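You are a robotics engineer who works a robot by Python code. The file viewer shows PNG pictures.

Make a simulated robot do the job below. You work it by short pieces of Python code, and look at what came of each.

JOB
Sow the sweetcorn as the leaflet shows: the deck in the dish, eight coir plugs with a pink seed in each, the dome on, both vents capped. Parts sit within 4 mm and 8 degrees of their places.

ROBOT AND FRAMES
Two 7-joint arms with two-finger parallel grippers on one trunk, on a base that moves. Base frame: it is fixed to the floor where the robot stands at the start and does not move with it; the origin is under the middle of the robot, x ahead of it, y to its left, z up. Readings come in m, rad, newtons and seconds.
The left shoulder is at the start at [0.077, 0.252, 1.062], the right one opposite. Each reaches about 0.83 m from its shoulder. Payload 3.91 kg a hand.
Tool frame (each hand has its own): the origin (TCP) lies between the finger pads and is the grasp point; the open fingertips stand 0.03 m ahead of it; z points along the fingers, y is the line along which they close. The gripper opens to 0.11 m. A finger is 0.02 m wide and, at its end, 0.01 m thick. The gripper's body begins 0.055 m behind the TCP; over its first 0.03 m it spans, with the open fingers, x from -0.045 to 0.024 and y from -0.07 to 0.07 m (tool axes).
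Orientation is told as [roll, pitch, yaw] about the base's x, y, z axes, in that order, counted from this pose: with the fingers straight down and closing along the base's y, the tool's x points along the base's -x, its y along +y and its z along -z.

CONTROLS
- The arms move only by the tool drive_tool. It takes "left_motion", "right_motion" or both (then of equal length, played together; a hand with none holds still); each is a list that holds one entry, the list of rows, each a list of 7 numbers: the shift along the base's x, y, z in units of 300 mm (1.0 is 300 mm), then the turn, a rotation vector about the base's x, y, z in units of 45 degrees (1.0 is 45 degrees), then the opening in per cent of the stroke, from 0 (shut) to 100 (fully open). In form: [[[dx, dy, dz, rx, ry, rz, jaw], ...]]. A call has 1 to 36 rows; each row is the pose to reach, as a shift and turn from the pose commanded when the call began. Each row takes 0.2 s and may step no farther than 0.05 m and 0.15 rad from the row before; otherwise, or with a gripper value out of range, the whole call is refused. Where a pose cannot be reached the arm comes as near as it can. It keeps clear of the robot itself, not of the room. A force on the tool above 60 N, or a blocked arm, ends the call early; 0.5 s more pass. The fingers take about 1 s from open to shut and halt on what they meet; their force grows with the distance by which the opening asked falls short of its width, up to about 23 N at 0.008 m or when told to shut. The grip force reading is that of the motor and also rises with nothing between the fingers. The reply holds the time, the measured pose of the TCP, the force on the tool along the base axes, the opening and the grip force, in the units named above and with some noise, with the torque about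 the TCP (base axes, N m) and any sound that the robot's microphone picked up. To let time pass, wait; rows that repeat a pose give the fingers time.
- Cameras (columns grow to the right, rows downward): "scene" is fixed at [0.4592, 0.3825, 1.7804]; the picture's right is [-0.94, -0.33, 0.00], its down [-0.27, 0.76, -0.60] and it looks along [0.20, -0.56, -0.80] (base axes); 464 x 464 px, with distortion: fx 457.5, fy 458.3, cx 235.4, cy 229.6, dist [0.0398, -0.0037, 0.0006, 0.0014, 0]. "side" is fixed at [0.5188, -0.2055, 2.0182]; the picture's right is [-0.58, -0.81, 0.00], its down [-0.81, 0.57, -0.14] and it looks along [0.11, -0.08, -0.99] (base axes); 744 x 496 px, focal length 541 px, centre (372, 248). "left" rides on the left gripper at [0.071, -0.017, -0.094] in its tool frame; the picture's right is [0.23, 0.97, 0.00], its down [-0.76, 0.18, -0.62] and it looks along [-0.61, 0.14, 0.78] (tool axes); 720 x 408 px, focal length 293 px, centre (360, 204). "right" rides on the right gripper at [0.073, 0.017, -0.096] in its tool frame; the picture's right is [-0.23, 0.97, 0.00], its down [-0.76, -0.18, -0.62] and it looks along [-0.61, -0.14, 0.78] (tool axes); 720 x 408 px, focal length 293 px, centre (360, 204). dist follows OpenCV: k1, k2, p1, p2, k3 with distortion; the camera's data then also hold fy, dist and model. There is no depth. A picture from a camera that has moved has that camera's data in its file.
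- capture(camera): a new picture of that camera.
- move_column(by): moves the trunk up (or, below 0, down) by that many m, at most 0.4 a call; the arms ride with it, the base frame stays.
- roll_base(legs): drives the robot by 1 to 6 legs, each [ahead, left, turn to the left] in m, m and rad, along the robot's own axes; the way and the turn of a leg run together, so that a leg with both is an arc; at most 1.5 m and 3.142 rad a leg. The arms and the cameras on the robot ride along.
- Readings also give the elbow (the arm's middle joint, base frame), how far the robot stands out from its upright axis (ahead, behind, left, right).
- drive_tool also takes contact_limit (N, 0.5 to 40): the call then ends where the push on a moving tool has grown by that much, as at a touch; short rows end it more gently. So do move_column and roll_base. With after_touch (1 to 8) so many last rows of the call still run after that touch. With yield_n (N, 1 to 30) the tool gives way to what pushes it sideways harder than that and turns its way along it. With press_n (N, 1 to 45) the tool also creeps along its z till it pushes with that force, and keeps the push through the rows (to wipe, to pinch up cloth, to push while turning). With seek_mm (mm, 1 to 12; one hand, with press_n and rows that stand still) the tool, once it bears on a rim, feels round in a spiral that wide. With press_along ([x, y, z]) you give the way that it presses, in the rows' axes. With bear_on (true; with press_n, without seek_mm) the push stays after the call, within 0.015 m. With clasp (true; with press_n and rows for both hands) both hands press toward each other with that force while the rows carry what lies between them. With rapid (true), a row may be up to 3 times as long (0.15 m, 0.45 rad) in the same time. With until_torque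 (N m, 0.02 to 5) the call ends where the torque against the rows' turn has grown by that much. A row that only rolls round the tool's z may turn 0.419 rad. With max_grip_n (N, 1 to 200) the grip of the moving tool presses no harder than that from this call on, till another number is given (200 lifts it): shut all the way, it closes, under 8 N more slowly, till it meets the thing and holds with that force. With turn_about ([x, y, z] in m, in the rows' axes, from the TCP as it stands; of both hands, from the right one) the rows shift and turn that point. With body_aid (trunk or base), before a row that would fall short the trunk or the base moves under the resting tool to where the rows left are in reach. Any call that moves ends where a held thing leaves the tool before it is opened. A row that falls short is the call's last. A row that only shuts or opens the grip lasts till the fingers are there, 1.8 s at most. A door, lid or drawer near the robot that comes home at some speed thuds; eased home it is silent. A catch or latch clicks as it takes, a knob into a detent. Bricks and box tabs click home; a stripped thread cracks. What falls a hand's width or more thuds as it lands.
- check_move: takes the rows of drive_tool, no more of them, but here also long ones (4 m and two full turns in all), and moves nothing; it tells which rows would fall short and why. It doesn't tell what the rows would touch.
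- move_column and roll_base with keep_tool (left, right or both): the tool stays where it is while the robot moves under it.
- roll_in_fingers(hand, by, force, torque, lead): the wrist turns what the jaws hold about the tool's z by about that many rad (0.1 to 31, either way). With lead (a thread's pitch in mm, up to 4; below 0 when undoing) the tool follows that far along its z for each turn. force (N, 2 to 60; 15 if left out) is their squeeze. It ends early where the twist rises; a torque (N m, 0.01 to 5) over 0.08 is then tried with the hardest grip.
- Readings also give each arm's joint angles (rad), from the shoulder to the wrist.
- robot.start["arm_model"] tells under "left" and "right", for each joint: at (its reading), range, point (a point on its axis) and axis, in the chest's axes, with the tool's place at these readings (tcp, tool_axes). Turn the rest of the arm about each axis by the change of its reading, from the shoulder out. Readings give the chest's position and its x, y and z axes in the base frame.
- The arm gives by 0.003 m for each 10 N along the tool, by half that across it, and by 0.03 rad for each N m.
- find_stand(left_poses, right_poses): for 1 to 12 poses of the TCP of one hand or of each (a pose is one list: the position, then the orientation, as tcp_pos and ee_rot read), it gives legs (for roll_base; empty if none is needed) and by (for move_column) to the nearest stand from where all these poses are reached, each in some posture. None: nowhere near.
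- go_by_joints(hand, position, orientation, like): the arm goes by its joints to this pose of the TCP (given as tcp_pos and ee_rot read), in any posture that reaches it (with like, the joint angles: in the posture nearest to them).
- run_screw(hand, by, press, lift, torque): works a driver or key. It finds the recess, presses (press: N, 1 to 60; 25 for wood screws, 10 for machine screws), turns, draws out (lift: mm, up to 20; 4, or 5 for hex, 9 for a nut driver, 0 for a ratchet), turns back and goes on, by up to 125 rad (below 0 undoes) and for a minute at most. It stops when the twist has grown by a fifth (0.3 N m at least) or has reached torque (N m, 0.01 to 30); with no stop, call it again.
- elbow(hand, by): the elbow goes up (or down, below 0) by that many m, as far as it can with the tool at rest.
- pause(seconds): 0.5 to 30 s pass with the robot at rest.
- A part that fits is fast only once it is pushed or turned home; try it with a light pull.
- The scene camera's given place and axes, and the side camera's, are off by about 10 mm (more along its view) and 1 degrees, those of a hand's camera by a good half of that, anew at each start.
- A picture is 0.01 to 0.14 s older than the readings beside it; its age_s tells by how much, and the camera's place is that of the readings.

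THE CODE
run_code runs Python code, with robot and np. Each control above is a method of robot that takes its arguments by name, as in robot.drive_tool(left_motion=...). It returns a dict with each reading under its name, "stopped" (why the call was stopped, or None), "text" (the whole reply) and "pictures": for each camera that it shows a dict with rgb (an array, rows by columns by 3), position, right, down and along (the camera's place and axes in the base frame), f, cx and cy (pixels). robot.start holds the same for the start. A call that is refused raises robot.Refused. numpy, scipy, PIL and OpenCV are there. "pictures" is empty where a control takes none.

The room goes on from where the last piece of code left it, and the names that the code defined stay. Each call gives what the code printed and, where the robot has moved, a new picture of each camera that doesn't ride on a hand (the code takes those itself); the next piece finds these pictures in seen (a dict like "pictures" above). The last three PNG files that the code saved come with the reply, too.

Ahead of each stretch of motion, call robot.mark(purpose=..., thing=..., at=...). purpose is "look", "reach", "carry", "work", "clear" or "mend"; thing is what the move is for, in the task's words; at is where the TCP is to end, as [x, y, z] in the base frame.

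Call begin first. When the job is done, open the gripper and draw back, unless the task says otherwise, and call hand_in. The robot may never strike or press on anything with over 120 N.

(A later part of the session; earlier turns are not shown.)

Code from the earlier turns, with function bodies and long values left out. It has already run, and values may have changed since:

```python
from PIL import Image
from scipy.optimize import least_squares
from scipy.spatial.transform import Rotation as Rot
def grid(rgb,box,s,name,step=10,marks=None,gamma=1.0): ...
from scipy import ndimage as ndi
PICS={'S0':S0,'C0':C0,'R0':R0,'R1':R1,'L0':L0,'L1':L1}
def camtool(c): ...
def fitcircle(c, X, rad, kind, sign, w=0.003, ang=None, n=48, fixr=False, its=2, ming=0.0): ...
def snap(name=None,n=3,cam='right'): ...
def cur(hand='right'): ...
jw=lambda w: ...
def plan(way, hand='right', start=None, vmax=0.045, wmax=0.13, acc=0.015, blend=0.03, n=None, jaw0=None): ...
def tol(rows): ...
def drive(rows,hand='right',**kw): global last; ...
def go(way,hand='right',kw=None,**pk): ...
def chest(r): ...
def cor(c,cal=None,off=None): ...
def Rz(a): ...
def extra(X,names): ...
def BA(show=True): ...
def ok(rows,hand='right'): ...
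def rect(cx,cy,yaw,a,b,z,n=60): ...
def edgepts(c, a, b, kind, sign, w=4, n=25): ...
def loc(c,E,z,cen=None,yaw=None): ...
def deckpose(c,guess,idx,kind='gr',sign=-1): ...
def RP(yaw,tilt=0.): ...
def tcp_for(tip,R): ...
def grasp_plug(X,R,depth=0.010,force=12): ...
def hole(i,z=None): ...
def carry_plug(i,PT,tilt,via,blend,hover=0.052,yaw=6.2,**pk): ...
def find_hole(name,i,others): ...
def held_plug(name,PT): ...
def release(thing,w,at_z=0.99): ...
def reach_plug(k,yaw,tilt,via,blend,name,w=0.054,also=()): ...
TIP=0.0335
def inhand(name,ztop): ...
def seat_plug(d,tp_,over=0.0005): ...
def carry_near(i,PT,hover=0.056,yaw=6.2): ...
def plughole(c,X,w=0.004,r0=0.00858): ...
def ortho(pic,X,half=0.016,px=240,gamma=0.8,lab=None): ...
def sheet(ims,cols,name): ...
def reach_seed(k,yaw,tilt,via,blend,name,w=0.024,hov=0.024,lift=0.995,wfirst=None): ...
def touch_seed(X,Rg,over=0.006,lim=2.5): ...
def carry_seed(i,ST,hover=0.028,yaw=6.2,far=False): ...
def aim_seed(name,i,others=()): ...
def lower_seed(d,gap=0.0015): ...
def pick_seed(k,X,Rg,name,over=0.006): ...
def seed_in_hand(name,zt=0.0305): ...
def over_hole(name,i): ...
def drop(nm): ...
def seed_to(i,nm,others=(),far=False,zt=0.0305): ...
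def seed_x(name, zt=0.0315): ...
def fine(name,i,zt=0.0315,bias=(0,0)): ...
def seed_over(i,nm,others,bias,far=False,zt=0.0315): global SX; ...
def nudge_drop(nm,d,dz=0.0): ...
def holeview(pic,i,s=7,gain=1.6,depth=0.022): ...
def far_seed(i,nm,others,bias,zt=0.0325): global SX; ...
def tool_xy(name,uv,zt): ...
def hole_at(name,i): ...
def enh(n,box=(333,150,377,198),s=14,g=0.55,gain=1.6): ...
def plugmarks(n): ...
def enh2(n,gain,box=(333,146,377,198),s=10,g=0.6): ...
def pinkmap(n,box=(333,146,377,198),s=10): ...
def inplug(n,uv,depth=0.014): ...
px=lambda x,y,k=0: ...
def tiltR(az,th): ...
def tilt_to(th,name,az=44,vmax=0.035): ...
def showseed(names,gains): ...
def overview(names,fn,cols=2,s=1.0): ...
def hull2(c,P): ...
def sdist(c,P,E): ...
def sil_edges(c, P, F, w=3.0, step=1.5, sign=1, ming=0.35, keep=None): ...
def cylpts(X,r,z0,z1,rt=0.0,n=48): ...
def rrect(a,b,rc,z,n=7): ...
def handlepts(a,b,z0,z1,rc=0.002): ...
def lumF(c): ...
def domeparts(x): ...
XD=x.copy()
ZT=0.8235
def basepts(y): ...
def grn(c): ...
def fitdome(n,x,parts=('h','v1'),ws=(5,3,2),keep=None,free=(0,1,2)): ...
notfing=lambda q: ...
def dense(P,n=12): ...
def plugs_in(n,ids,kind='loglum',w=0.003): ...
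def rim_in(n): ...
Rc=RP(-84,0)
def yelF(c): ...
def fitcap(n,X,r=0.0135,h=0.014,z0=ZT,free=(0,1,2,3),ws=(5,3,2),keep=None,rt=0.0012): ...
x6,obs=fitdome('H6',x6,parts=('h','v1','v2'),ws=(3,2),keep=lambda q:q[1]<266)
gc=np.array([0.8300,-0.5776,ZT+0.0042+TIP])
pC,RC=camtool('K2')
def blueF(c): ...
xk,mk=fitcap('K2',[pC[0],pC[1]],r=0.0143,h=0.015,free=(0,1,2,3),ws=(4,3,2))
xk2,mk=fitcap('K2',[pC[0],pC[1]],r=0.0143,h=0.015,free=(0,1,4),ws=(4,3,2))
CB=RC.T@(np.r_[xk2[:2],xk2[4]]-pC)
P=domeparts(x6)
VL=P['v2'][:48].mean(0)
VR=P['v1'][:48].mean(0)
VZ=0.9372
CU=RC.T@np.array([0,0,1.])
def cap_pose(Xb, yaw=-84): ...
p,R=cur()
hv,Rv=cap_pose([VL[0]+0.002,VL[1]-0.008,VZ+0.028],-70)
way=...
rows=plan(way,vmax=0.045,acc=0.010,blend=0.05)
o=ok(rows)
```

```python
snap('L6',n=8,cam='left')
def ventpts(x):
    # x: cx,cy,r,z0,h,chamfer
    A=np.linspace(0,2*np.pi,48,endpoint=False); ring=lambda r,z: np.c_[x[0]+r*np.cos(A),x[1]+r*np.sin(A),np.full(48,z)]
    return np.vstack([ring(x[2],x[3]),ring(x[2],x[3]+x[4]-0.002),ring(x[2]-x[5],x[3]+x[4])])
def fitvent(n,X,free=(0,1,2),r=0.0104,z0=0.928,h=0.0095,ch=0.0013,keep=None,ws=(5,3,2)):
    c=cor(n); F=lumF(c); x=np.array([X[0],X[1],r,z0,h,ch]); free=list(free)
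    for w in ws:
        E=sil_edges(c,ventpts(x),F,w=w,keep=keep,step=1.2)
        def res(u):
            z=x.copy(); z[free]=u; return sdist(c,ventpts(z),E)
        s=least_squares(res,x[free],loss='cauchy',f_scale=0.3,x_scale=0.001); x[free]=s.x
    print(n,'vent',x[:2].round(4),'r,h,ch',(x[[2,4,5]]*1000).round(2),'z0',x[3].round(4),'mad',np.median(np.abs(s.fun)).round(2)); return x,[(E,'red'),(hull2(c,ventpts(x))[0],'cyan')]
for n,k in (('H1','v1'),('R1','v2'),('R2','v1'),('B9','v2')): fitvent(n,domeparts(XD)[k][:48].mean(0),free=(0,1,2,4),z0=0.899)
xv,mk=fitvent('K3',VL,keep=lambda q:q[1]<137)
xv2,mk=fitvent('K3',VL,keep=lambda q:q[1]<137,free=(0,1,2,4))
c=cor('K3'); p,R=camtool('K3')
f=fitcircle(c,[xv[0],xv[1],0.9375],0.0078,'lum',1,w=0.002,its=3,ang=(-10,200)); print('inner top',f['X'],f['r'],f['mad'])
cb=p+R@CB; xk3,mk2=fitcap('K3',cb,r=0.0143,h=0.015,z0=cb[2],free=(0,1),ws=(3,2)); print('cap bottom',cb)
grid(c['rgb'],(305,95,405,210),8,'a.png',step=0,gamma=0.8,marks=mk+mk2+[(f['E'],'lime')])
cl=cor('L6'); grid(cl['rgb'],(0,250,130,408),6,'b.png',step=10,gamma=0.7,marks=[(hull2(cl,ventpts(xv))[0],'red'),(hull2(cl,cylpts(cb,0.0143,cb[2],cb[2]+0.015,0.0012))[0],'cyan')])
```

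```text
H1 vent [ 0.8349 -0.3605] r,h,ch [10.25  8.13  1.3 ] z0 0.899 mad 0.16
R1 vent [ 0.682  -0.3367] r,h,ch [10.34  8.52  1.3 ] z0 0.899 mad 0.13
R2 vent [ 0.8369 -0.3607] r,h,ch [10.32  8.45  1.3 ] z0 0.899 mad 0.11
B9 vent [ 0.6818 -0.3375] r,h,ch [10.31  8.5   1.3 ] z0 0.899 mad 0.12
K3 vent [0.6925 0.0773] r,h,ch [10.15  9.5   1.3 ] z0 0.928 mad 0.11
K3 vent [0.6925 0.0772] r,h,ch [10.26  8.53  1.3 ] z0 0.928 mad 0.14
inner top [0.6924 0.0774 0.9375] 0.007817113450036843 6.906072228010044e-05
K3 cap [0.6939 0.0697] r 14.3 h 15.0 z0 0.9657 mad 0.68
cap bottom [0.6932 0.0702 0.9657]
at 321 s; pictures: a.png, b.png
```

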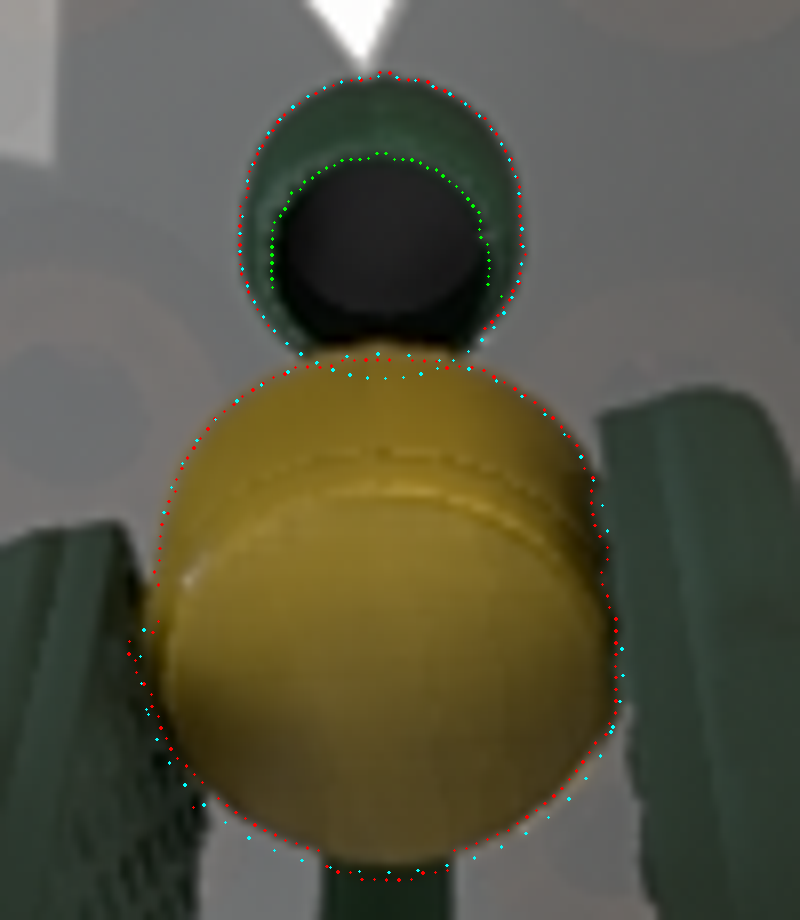

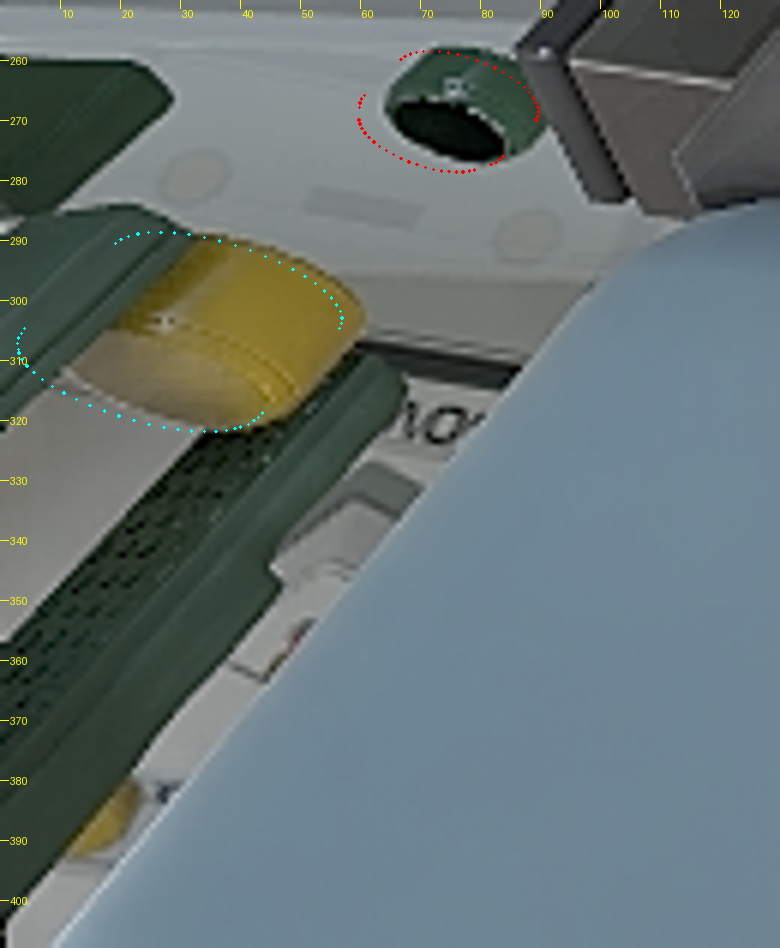

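```python
p,R=cur(); cb=np.array([0.6939,0.0702,0.9657]); CB=R.T@(cb-p); print((CB*1000).round(1))
d=np.r_[xv2[:2]-cb[:2],0]
a_=p+d+[0,0,0.947-cb[2]]; b_=p+d+[0,0,0.9265-cb[2]]
robot.mark(purpose='carry',thing='vent cap',at=[float(a) for a in b_])
r=go([(a_,None,0),(b_,None,0)],vmax=0.004,acc=0.003,blend=0.004,kw=dict(contact_limit=5))
print(r['text'])
snap('K4',n=8); snap('L7',n=8,cam='left'); q,Rn=camtool('K4'); print('cap bottom',q+Rn@CB)
grid(PICS['K4']['rgb'],(305,100,405,210),8,'a.png',step=10,gamma=0.8)
grid(PICS['L7']['rgb'],(20,235,130,325),9,'b.png',step=10,gamma=0.7)
```

```text
[ 1.  -0.2 35.1]
t=323.2 stop=None cam-tcp=[0.694  0.0757 0.9652] rpy=[ -0.04  -0.06 -69.99] read=[0.6939, 0.0775, 0.9647] F=[-0.2, -0.7, 3.6] M=[0.01, 0.0, 0.01] w=0.0282 g=23.3 q=[2.503, -0.103, -1.801, 1.278, 2.011, -1.438, 2.709] el=[0.6416, -0.2269, 1.1816] chest=[0.2878, -0.0978, 1.0788]
   >> right joints allow a turn about the tool's z of: [0.349, -5.76]
clock: 323.2
left_tcp_pos: [0.5031, 0.3363, 1.0123]
left_ee_rot: [0.0, -0.004, -0.087]
left_ft_force: [0.1, 0.2, 0.3]
left_moment: [0.01, -0.04, -0.02]
left_width: 0.11
left_grip_force: 0.1
left_joint angles: [1.998, 1.456, -0.953, 2.241, -1.264, 1.955, -2.569]
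left_elbow: [0.2654, 0.4899, 1.079]
right_tcp_pos: [0.6939, 0.0775, 0.9647]
right_ee_rot: [0.0, -0.002, -1.223]
right_ft_force: [-0.2, -0.7, 3.6]
right_moment: [0.01, 0.0, 0.01]
right_width: 0.0282
right_grip_force: 23.3
right_joint angles: [2.503, -0.103, -1.801, 1.278, 2.011, -1.438, 2.709]
right_elbow: [0.6416, -0.2269, 1.1816]
right joints allow a turn about the tool's z of: [0.349, -5.76]
trunk travel left (down, up): [-0.333, 0.182]
robot x, y, heading: [0.2325, -0.1126, 0.182]
stands out: [0.549, 0.31, 0.65, 0.312]
chest position: [0.2878, -0.0978, 1.0788]
chest axes: [[0.8357, 0.1532, -0.5274], [-0.1803, 0.9836, 0.0], [0.5187, 0.0951, 0.8496]]
cap bottom [0.6935 0.0766 0.9301]
at 323 s; pictures: scene, side, a.png, b.png
```

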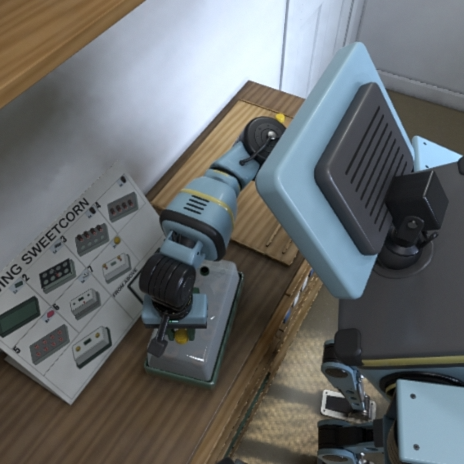

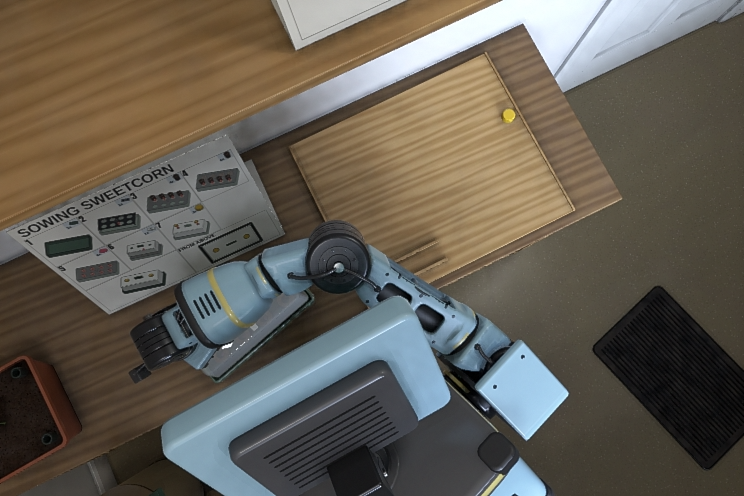

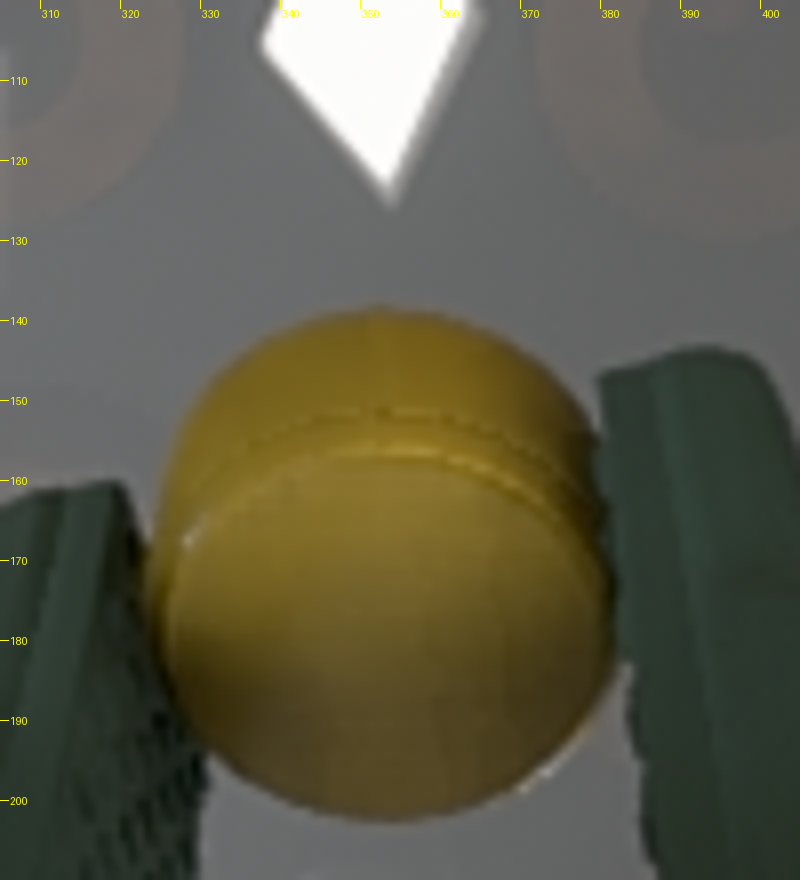

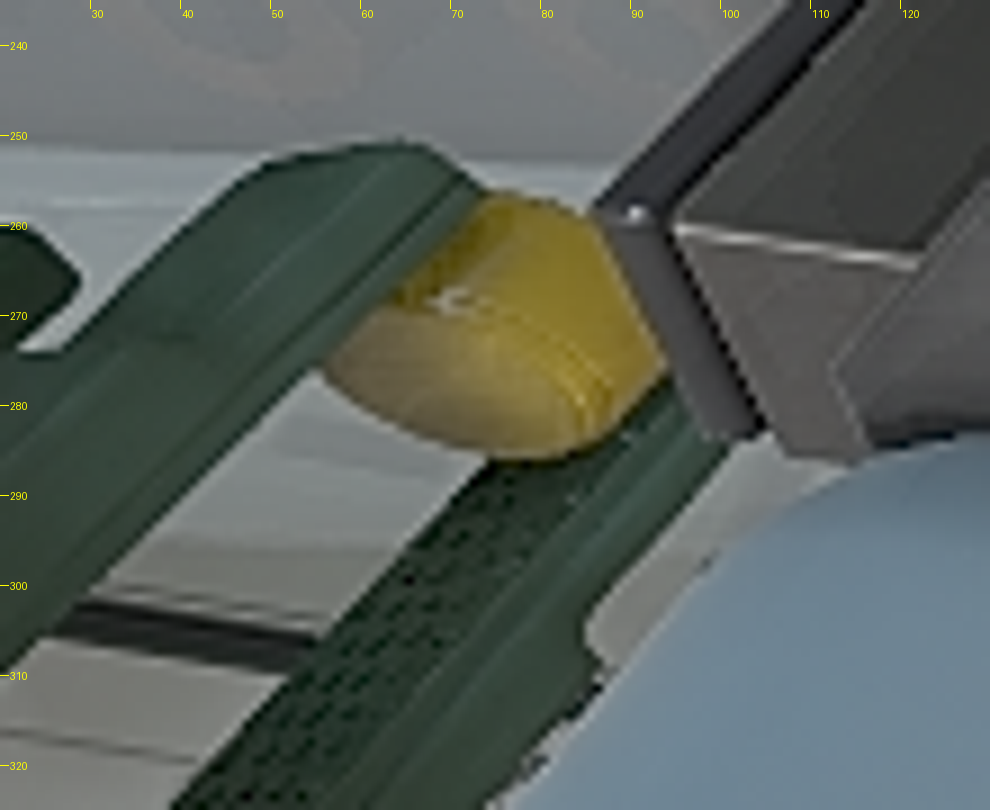

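```python
p,R=cur()
robot.mark(purpose='work',thing='vent cap',at=[float(a) for a in p-[0,0,0.001]])
r=drive([[0,0,0,0,0,0,0]]*3,press_n=15)
print([l for l in r['text'].split('\n') if not l.startswith(('left_','chest','robot x','stands','trunk'))])
snap('K5',n=8); snap('L8',n=8,cam='left'); q,Rn=camtool('K5'); print('cap bottom',q+Rn@CB)
a=grid(PICS['K4']['rgb'],(305,100,405,210),6,None,step=10,gamma=0.8); b=grid(PICS['K5']['rgb'],(305,100,405,210),6,None,step=10,gamma=0.8)
im=Image.new('RGB',(a.width*2,a.height)); im.paste(a,(0,0)); im.paste(b,(a.width,0)); im.save('a.png')
a=grid(PICS['L7']['rgb'],(40,240,110,300),9,None,step=10,gamma=0.7); b=grid(PICS['L8']['rgb'],(40,240,110,300),9,None,step=10,gamma=0.7)
im=Image.new('RGB',(a.width*2,a.height)); im.paste(a,(0,0)); im.paste(b,(a.width,0)); im.save('b.png')
```

```text
t=324.0 stop=None cam-tcp=[0.6937 0.0767 0.9628] rpy=[ -0.01   0.16 -70.03] read=[0.6942, 0.0768, 0.9633] F=[0.2, -0.8, 12.5] M=[-0.01, 0.09, -0.03] w=0.0282 g=22.3 q=[2.499, -0.101, -1.801, 1.279, 2.007, -1.436, 2.71] el=[0.6421, -0.2257, 1.1827] chest=[0.2876, -0.0982, 1.079]
   >> right joints allow a turn about the tool's z of: [0.349, -5.76]
   >> heard: snap
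['clock: 324.0', 'right_tcp_pos: [0.6942, 0.0768, 0.9633]', 'right_ee_rot: [0.0, 0.0, -1.225]', 'right_ft_force: [0.2, -0.8, 12.5]', 'right_mean force: [0.33, -0.49, 9.73]', 'right_moment: [-0.01, 0.09, -0.03]', 'right_width: 0.0282', 'right_grip_force: 22.3', 'right_joint angles: [2.499, -0.101, -1.801, 1.279, 2.007, -1.436, 2.71]', 'right_elbow: [0.6421, -0.2257, 1.1827]', "right joints allow a turn about the tool's z of: [0.349, -5.76]", 'heard: snap']
cap bottom [0.6931 0.0777 0.9277]
at 324 s; pictures: scene, side, a.png, b.png
```

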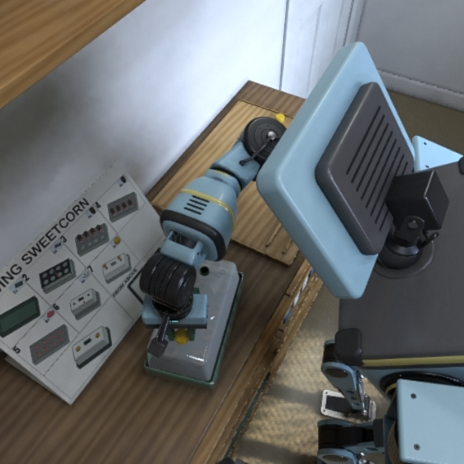

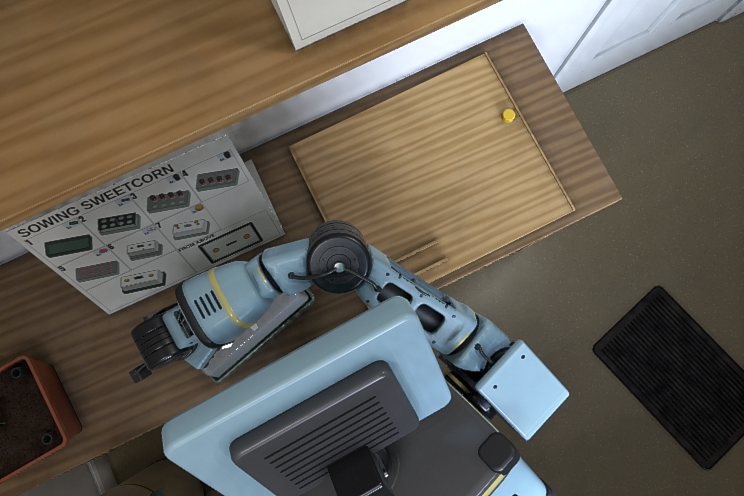

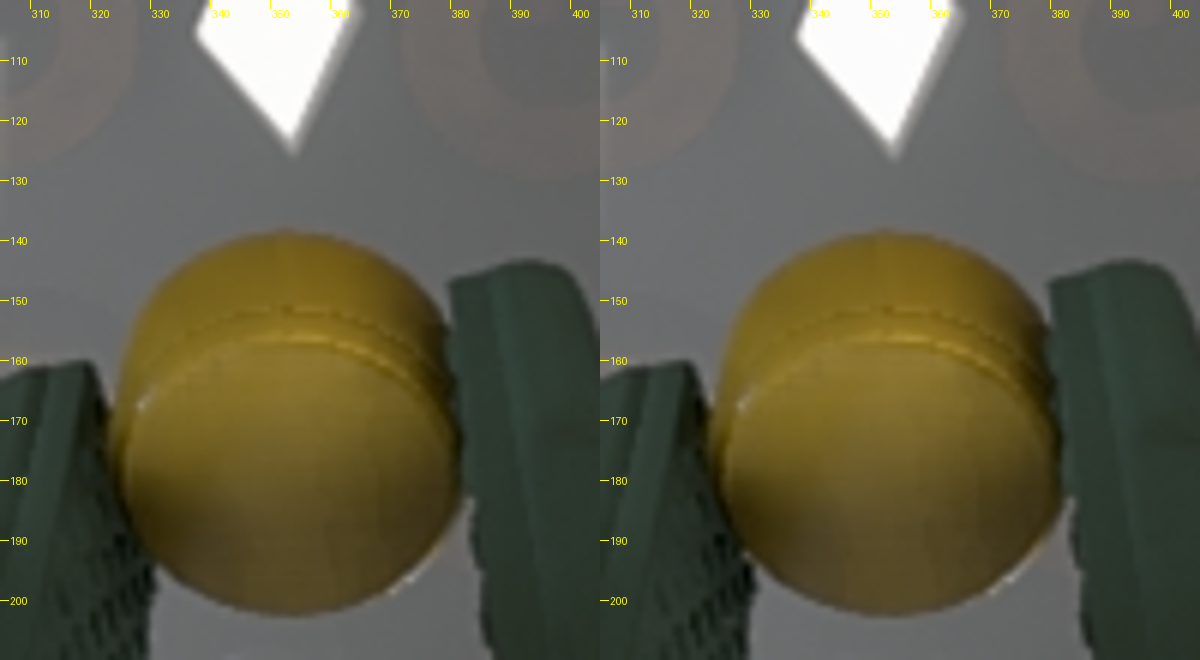

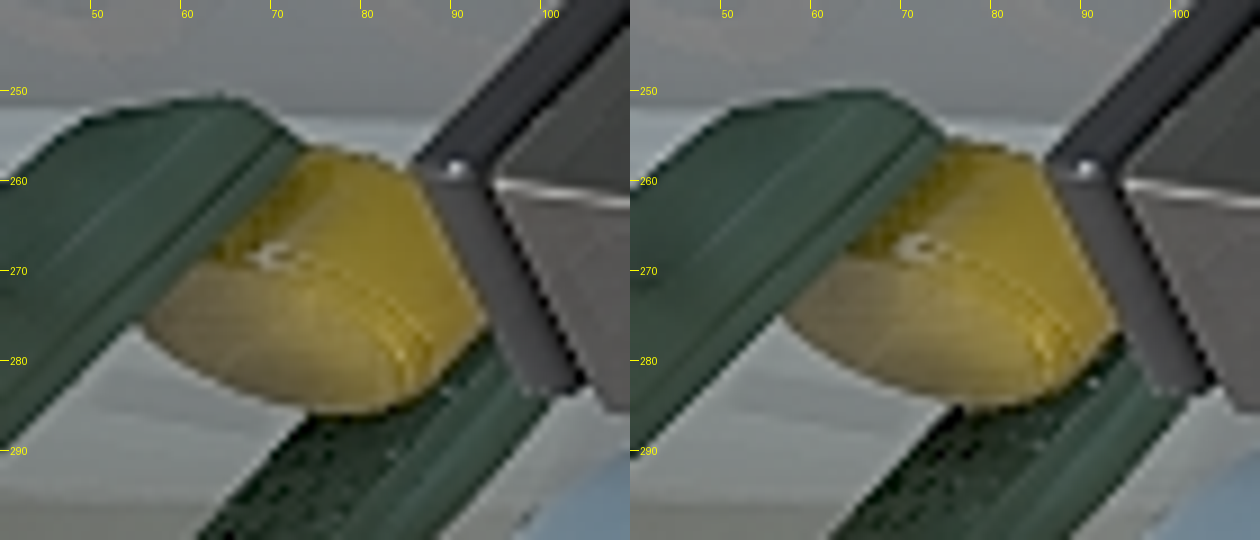

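```python
def let_go_cap():
    p,R=cur(); robot.mark(purpose='clear',thing='vent cap',at=[float(p[0]),float(p[1]),1.02])
    return drive([[0,0,0.0034/0.3,0,0,0,0],[0,0,0.0034/0.3,0,0,0,jw(0.041)]])
r=let_go_cap()
p,R=cur(); C2=np.array([0.7341,-0.7345,0.8385]); Rc2=RP(-97,0)
hc=C2+[0,0,TIP+0.03]
way=[(p+[0,0,0.02],R,jw(0.041)),(p+[0,-0.005,0.06],R,jw(0.041)),(np.array([0.715,-0.22,1.02]),RP(-76,0),jw(0.041)),(hc+[0,0.03,0.055],Rc2,jw(0.041)),(hc,Rc2,jw(0.041))]
rows=plan(way,vmax=0.047,acc=0.011,blend=0.035); o=ok(rows); print(len(rows),o); assert o[0]
robot.mark(purpose='reach',thing='vent cap',at=[float(a) for a in hc])
r=drive(rows)
snap('K6',n=6)
xc,mk=fitcap('K6',C2)
grid(PICS['K6']['rgb'],(0,0,720,408),2,'a.png',step=0,gamma=0.9,marks=mk)
```

```text
t=324.7 stop=None cam-tcp=[0.6935 0.0767 0.9613] rpy=[ -0.04  -0.05 -70.14] read=[0.6929, 0.078, 0.9618] F=[0.1, -0.5, 3.0] M=[0.03, 0.03, -0.04] w=0.0408 g=0.1 q=[2.498, -0.103, -1.803, 1.281, 2.005, -1.435, 2.714] el=[0.6421, -0.2257, 1.1827] chest=[0.2879, -0.0977, 1.0795]
   >> right joints allow a turn about the tool's z of: [0.349, -5.76]
23 (True, 'every row is in reach')
t=329.8 stop=None cam-tcp=[ 0.7339 -0.7374  0.9015] rpy=[ -0.19  -0.26 -97.01] read=[0.7348, -0.7342, 0.9025] F=[-0.1, -0.4, 0.3] M=[0.01, 0.01, 0.0] w=0.0412 g=0.0 q=[2.379, 1.585, -1.751, 1.278, 1.539, -1.644, 1.567] el=[0.4363, -0.6673, 1.0697] chest=[0.2868, -0.0968, 1.0814]
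   >> right joints allow a turn about the tool's z of: [1.396, -4.538]
K6 cap [ 0.733  -0.7354] r 14.44 h 15.35 z0 0.8235 mad 0.33
at 330 s; pictures: scene, side, a.png
```

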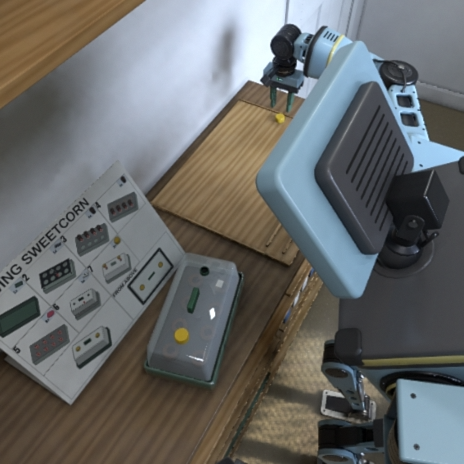

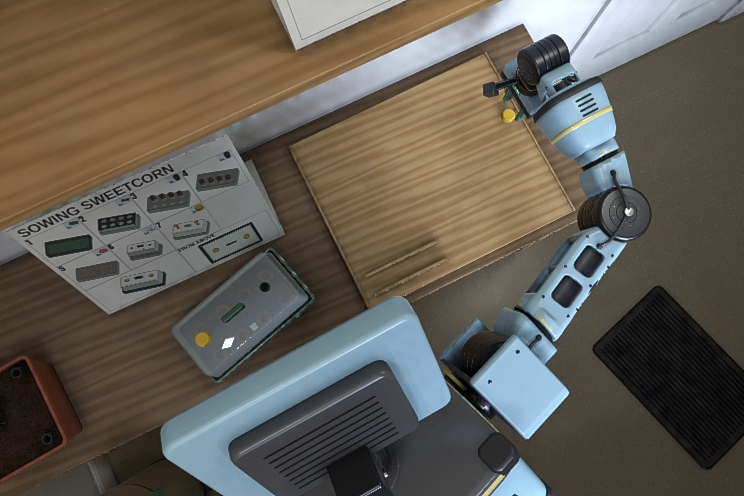

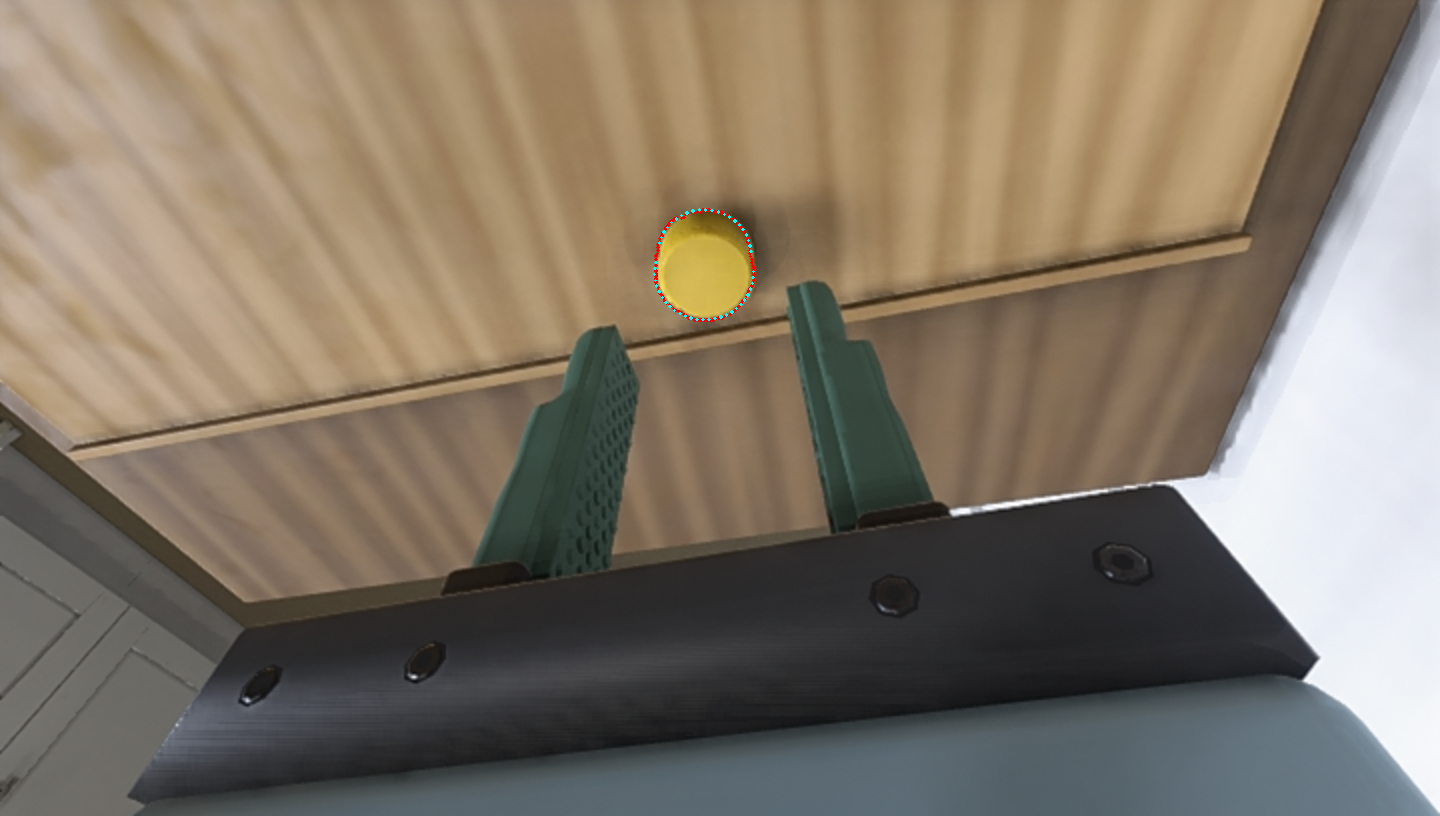

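```python
gc=np.array([0.7336,-0.7354,ZT+0.0055+TIP])
rows=plan([(gc,Rc2,jw(0.041))],vmax=0.014,acc=0.005); rows+=[rows[-1][:],rows[-1][:6]+[0]]
o=ok(rows); assert o[0],o[1]
robot.mark(purpose='reach',thing='vent cap',at=[float(a) for a in gc])
r=drive(rows)
snap('K7',n=8); pC,RC=camtool('K7')
xk,mk=fitcap('K7',[pC[0],pC[1]],r=0.0143,h=0.015,free=(0,1,2,3),ws=(4,3,2)); print('bottom in tool',(RC.T@(np.r_[xk[:2],ZT]-pC)*1000).round(1))
xk2,mk=fitcap('K7',[pC[0],pC[1]],r=0.0143,h=0.015,free=(0,1,4),ws=(4,3,2)); print('bottom in tool',(RC.T@(np.r_[xk2[:2],xk2[4]]-pC)*1000).round(1))
a=grid(PICS['K2']['rgb'],(305,120,405,220),6,None,step=10); b=grid(PICS['K7']['rgb'],(305,120,405,220),6,None,step=10)
im=Image.new('RGB',(a.width*2,a.height)); im.paste(a,(0,0)); im.paste(b,(a.width,0)); im.save('a.png')
```

```text
t=331.7 stop=None cam-tcp=[ 0.7338 -0.7321  0.8608] rpy=[  0.2   -0.05 -97.03] read=[0.734, -0.7318, 0.8628] F=[0.0, 0.0, -0.6] M=[0.03, -0.01, 0.04] w=0.0284 g=23.1 q=[2.299, 1.595, -1.796, 1.3, 1.578, -1.517, 1.581] el=[0.4327, -0.6672, 1.0691] chest=[0.2868, -0.0969, 1.0814]
   >> right joints allow a turn about the tool's z of: [1.396, -4.538]
K7 cap [ 0.7329 -0.7334] r 14.05 h 15.67 z0 0.8235 mad 0.34
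bottom in tool [-1.4 -0.9 37.3]
K7 cap [ 0.7327 -0.7341] r 14.3 h 15.0 z0 0.8226 mad 0.33
bottom in tool [-2.1 -1.  38.2]
at 332 s; pictures: scene, side, a.png
```

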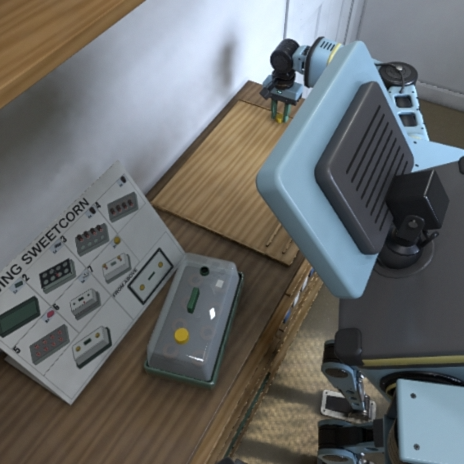

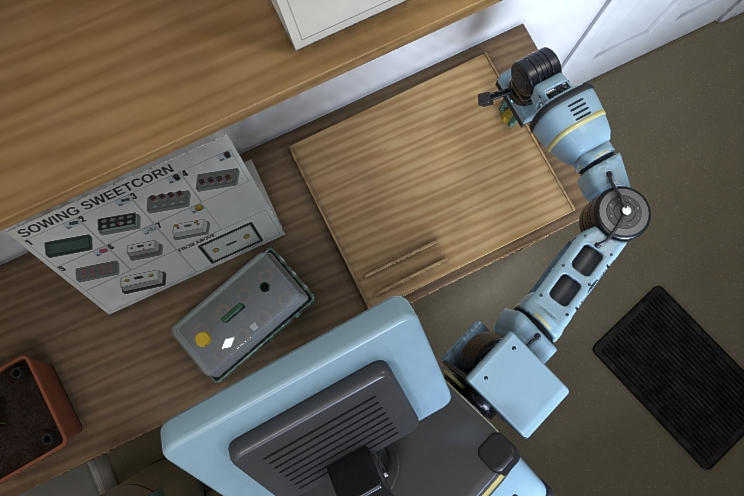

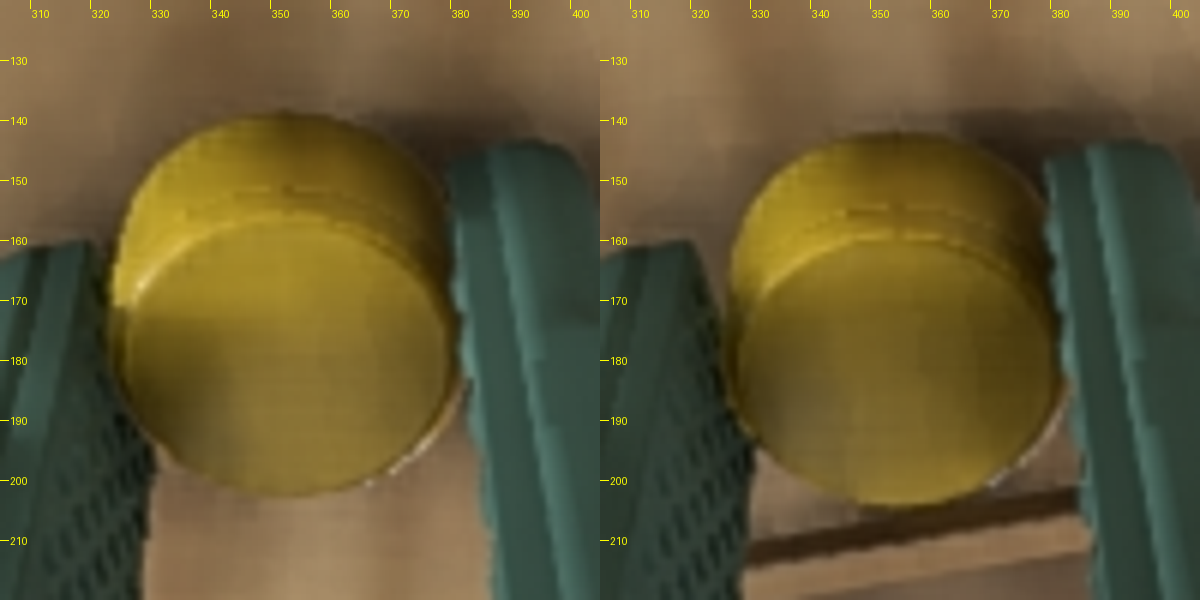

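```python
CB=np.array([-0.0023,-0.0003,0.0382]); CU=RC.T@np.array([0,0,1.])
hv,Rv=cap_pose([VR[0]+0.002,VR[1]-0.008,VZ+0.027],-74)
p,R=cur()
way=[(p+[0,0.002,0.03],R,0),(np.array([0.735,-0.62,0.985]),R,0),(hv+[0.004,-0.04,0.02],Rv,0),(hv,Rv,0)]
rows=plan(way,vmax=0.045,acc=0.010,blend=0.05); o=ok(rows); print(o,len(rows)); assert o[0],o[1]
robot.mark(purpose='carry',thing='vent cap',at=[float(a) for a in hv])
r=drive(rows)
snap('K8',n=10); snap('L9',n=6,cam='left')
xv,mk=fitvent('K8',VR,keep=lambda q:q[1]<139,free=(0,1,2,4))
c=cor('K8'); p,R=camtool('K8'); cb=p+R@CB; print('cap bottom',cb)
xk3,mk2=fitcap('K8',cb,r=0.0143,h=0.015,z0=cb[2],free=(0,1),ws=(3,2))
grid(c['rgb'],(305,95,405,210),8,'a.png',step=10,gamma=0.8,marks=mk+[(hull2(c,cylpts(cb,0.0143,cb[2],cb[2]+0.015,0.0012))[0],'lime')])
grid(c['rgb'],(0,0,720,408),2,'b.png',step=0,gamma=0.8)
```

```text
(True, 'every row is in reach') 20
t=336.3 stop=None cam-tcp=[ 0.7109 -0.0862  1.0037] rpy=[  0.01   0.28 -73.73] read=[0.7109, -0.0846, 1.0043] F=[0.3, -0.1, 0.1] M=[0.0, 0.01, -0.02] w=0.0283 g=23.8 q=[2.435, 0.403, -1.592, 1.735, 1.871, -1.62, 2.805] el=[0.6659, -0.3885, 1.1683] chest=[0.288, -0.0991, 1.0835]
   >> right joints allow a turn about the tool's z of: [0.175, -5.76]
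K8 vent [ 0.7101 -0.0792] r,h,ch [10.39  8.27  1.3 ] z0 0.928 mad 0.18
cap bottom [ 0.7112 -0.0883  0.9655]
K8 cap [ 0.7113 -0.0887] r 14.3 h 15.0 z0 0.9655 mad 0.55
at 336 s; pictures: scene, side, a.png, b.png
```

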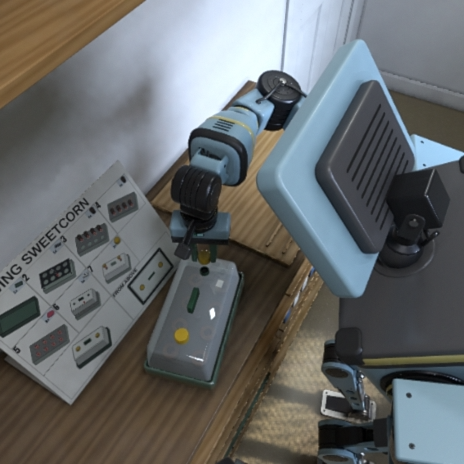

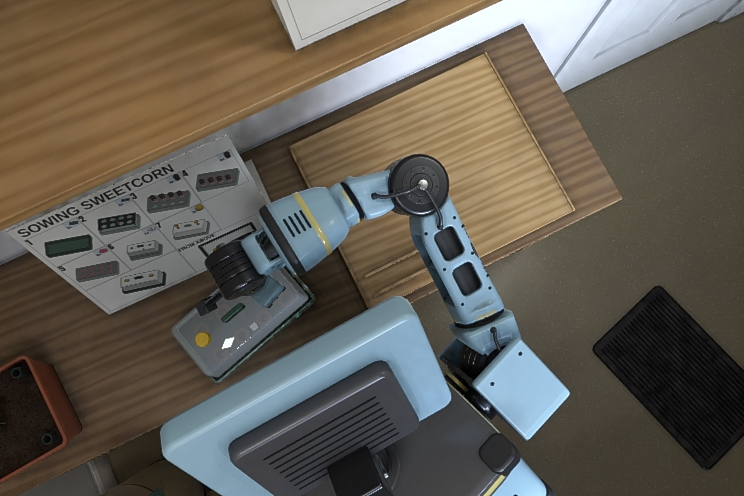

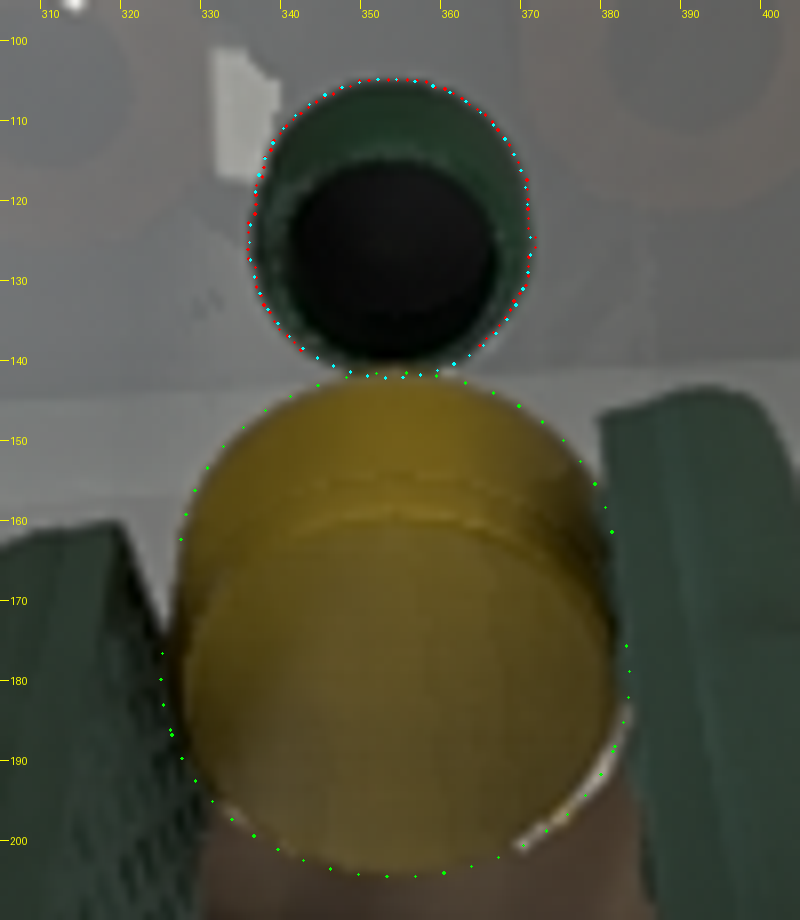

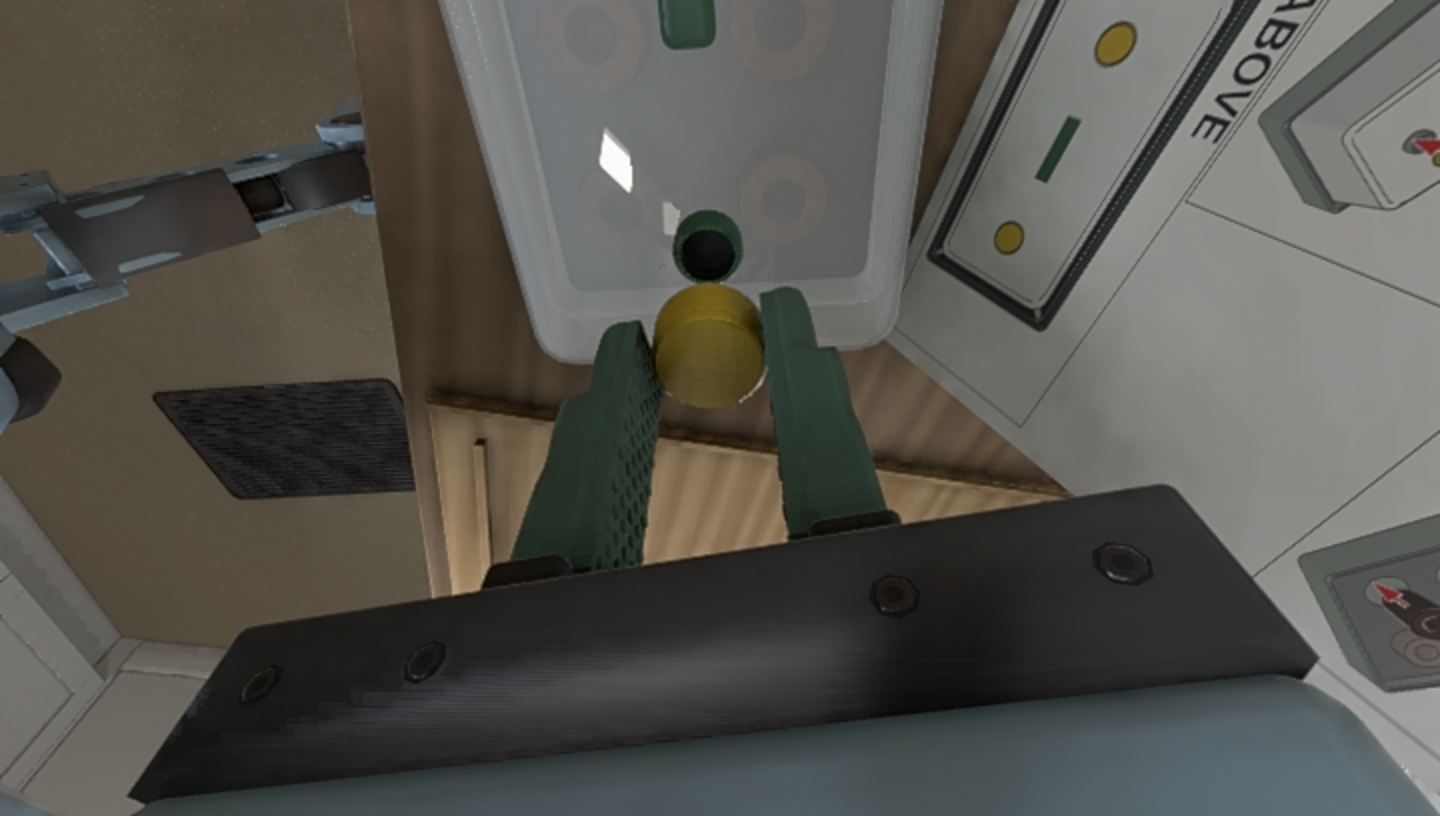

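```python
p,R=cur(); cb=p+R@CB
d=np.r_[np.array([0.7101,-0.0789])-cb[:2],0]; print(d)
a_=p+d+[0,0,0.947-cb[2]]; b_=p+d+[0,0,0.9265-cb[2]]
robot.mark(purpose='carry',thing='vent cap',at=[float(a) for a in b_])
r=go([(a_,None,0),(b_,None,0)],vmax=0.004,acc=0.003,blend=0.004,kw=dict(contact_limit=5))
snap('K9',n=8); q,Rn=camtool('K9'); print('cap bottom',q+Rn@CB)
a=grid(PICS['K8']['rgb'],(305,100,405,210),6,None,step=10,gamma=0.8); b=grid(PICS['K9']['rgb'],(305,100,405,210),6,None,step=10,gamma=0.8)
im=Image.new('RGB',(a.width*2,a.height)); im.paste(a,(0,0)); im.paste(b,(a.width,0)); im.save('a.png')
```

```text
[-0.0011  0.0094  0.    ]
t=338.9 stop=None cam-tcp=[ 0.7103 -0.0756  0.9669] rpy=[  0.13   0.29 -73.73] read=[0.7092, -0.0746, 0.9663] F=[-0.1, -1.2, 4.4] M=[-0.02, -0.03, -0.01] w=0.0283 g=22.6 q=[2.374, 0.382, -1.623, 1.749, 1.808, -1.567, 2.827] el=[0.6713, -0.3819, 1.1484] chest=[0.2876, -0.0991, 1.0836]
   >> right joints allow a turn about the tool's z of: [0.175, -5.76]
cap bottom [ 0.7107 -0.0777  0.9287]
at 339 s; pictures: scene, side, a.png
```

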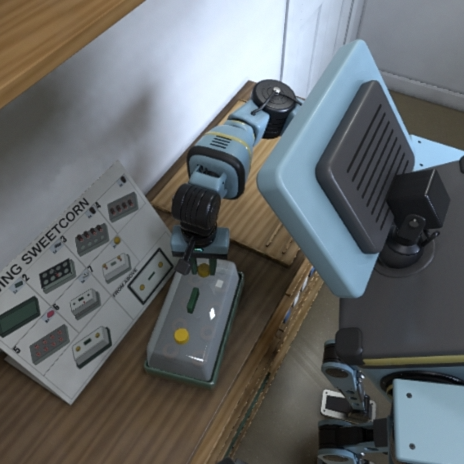

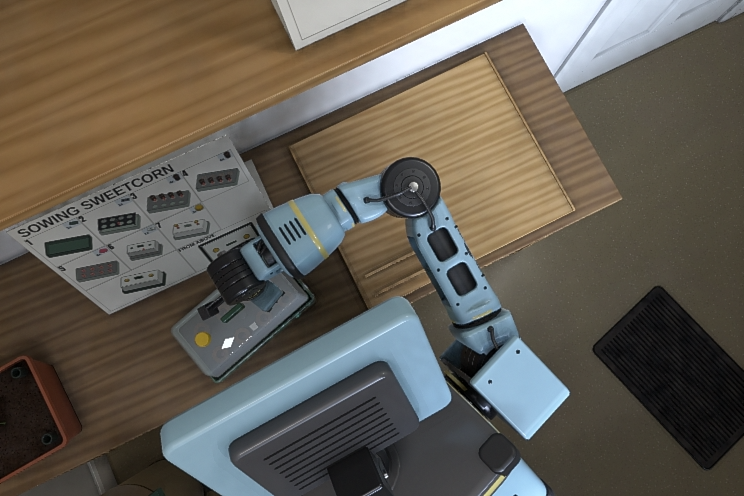

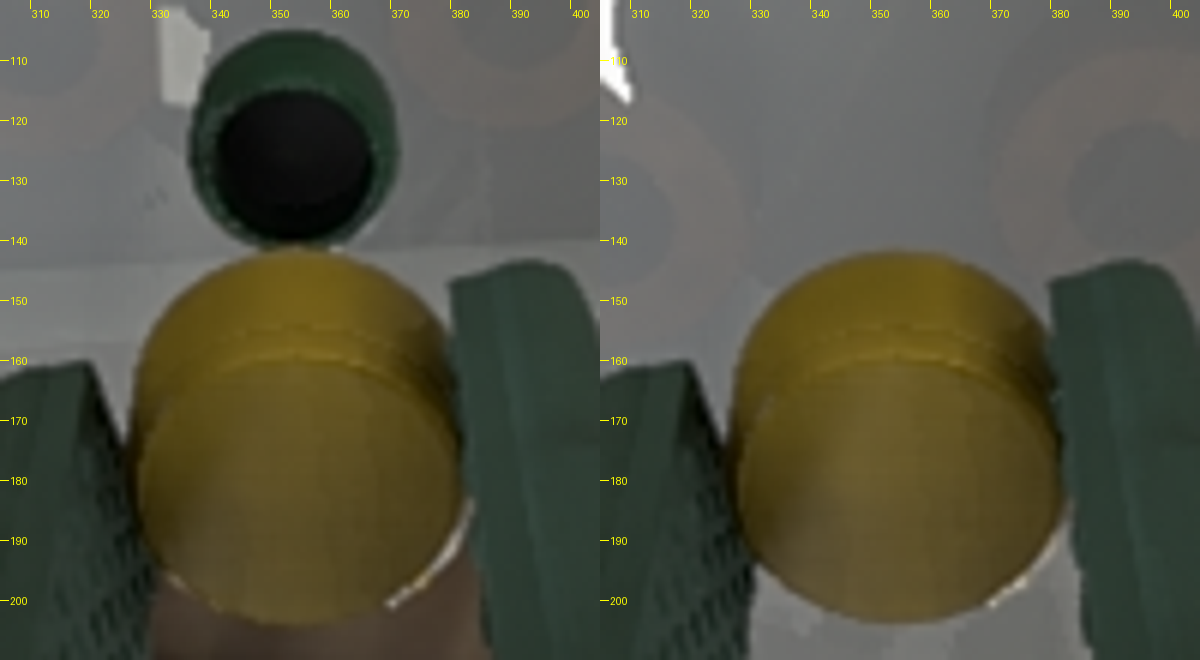

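```python
p,R=cur()
robot.mark(purpose='work',thing='vent cap',at=[float(a) for a in p-[0,0,0.001]])
r=drive([[0,0,0,0,0,0,0]]*3,press_n=15)
print([l for l in r['text'].split('\n') if not l.startswith(('left_','chest','robot x','stands','trunk'))])
snap('K10',n=8); q,Rn=camtool('K10'); print('cap bottom',q+Rn@CB)
grid(PICS['K10']['rgb'],(0,0,720,408),2,'a.png',step=0,gamma=0.8)
```

```text
t=339.7 stop=None cam-tcp=[ 0.7097 -0.0763  0.9655] rpy=[  0.39   0.24 -73.69] read=[0.7092, -0.0752, 0.9679] F=[-0.1, -1.5, 13.2] M=[-0.07, 0.04, -0.04] w=0.0283 g=23.6 q=[2.372, 0.384, -1.623, 1.752, 1.801, -1.566, 2.833] el=[0.6735, -0.3813, 1.1498] chest=[0.2864, -0.0983, 1.0825]
   >> right joints allow a turn about the tool's z of: [0.175, -5.76]
   >> heard: snap
['clock: 339.7', 'right_tcp_pos: [0.7092, -0.0752, 0.9679]', 'right_ee_rot: [0.009, 0.003, -1.287]', 'right_ft_force: [-0.1, -1.5, 13.2]', 'right_mean force: [0.18, -1.65, 11.22]', 'right_moment: [-0.07, 0.04, -0.04]', 'right_width: 0.0283', 'right_grip_force: 23.6', 'right_joint angles: [2.372, 0.384, -1.623, 1.752, 1.801, -1.566, 2.833]', 'right_elbow: [0.6735, -0.3813, 1.1498]', "right joints allow a turn about the tool's z of: [0.175, -5.76]", 'heard: snap']
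cap bottom [ 0.7103 -0.0783  0.9273]
at 340 s; pictures: scene, side, a.png
```

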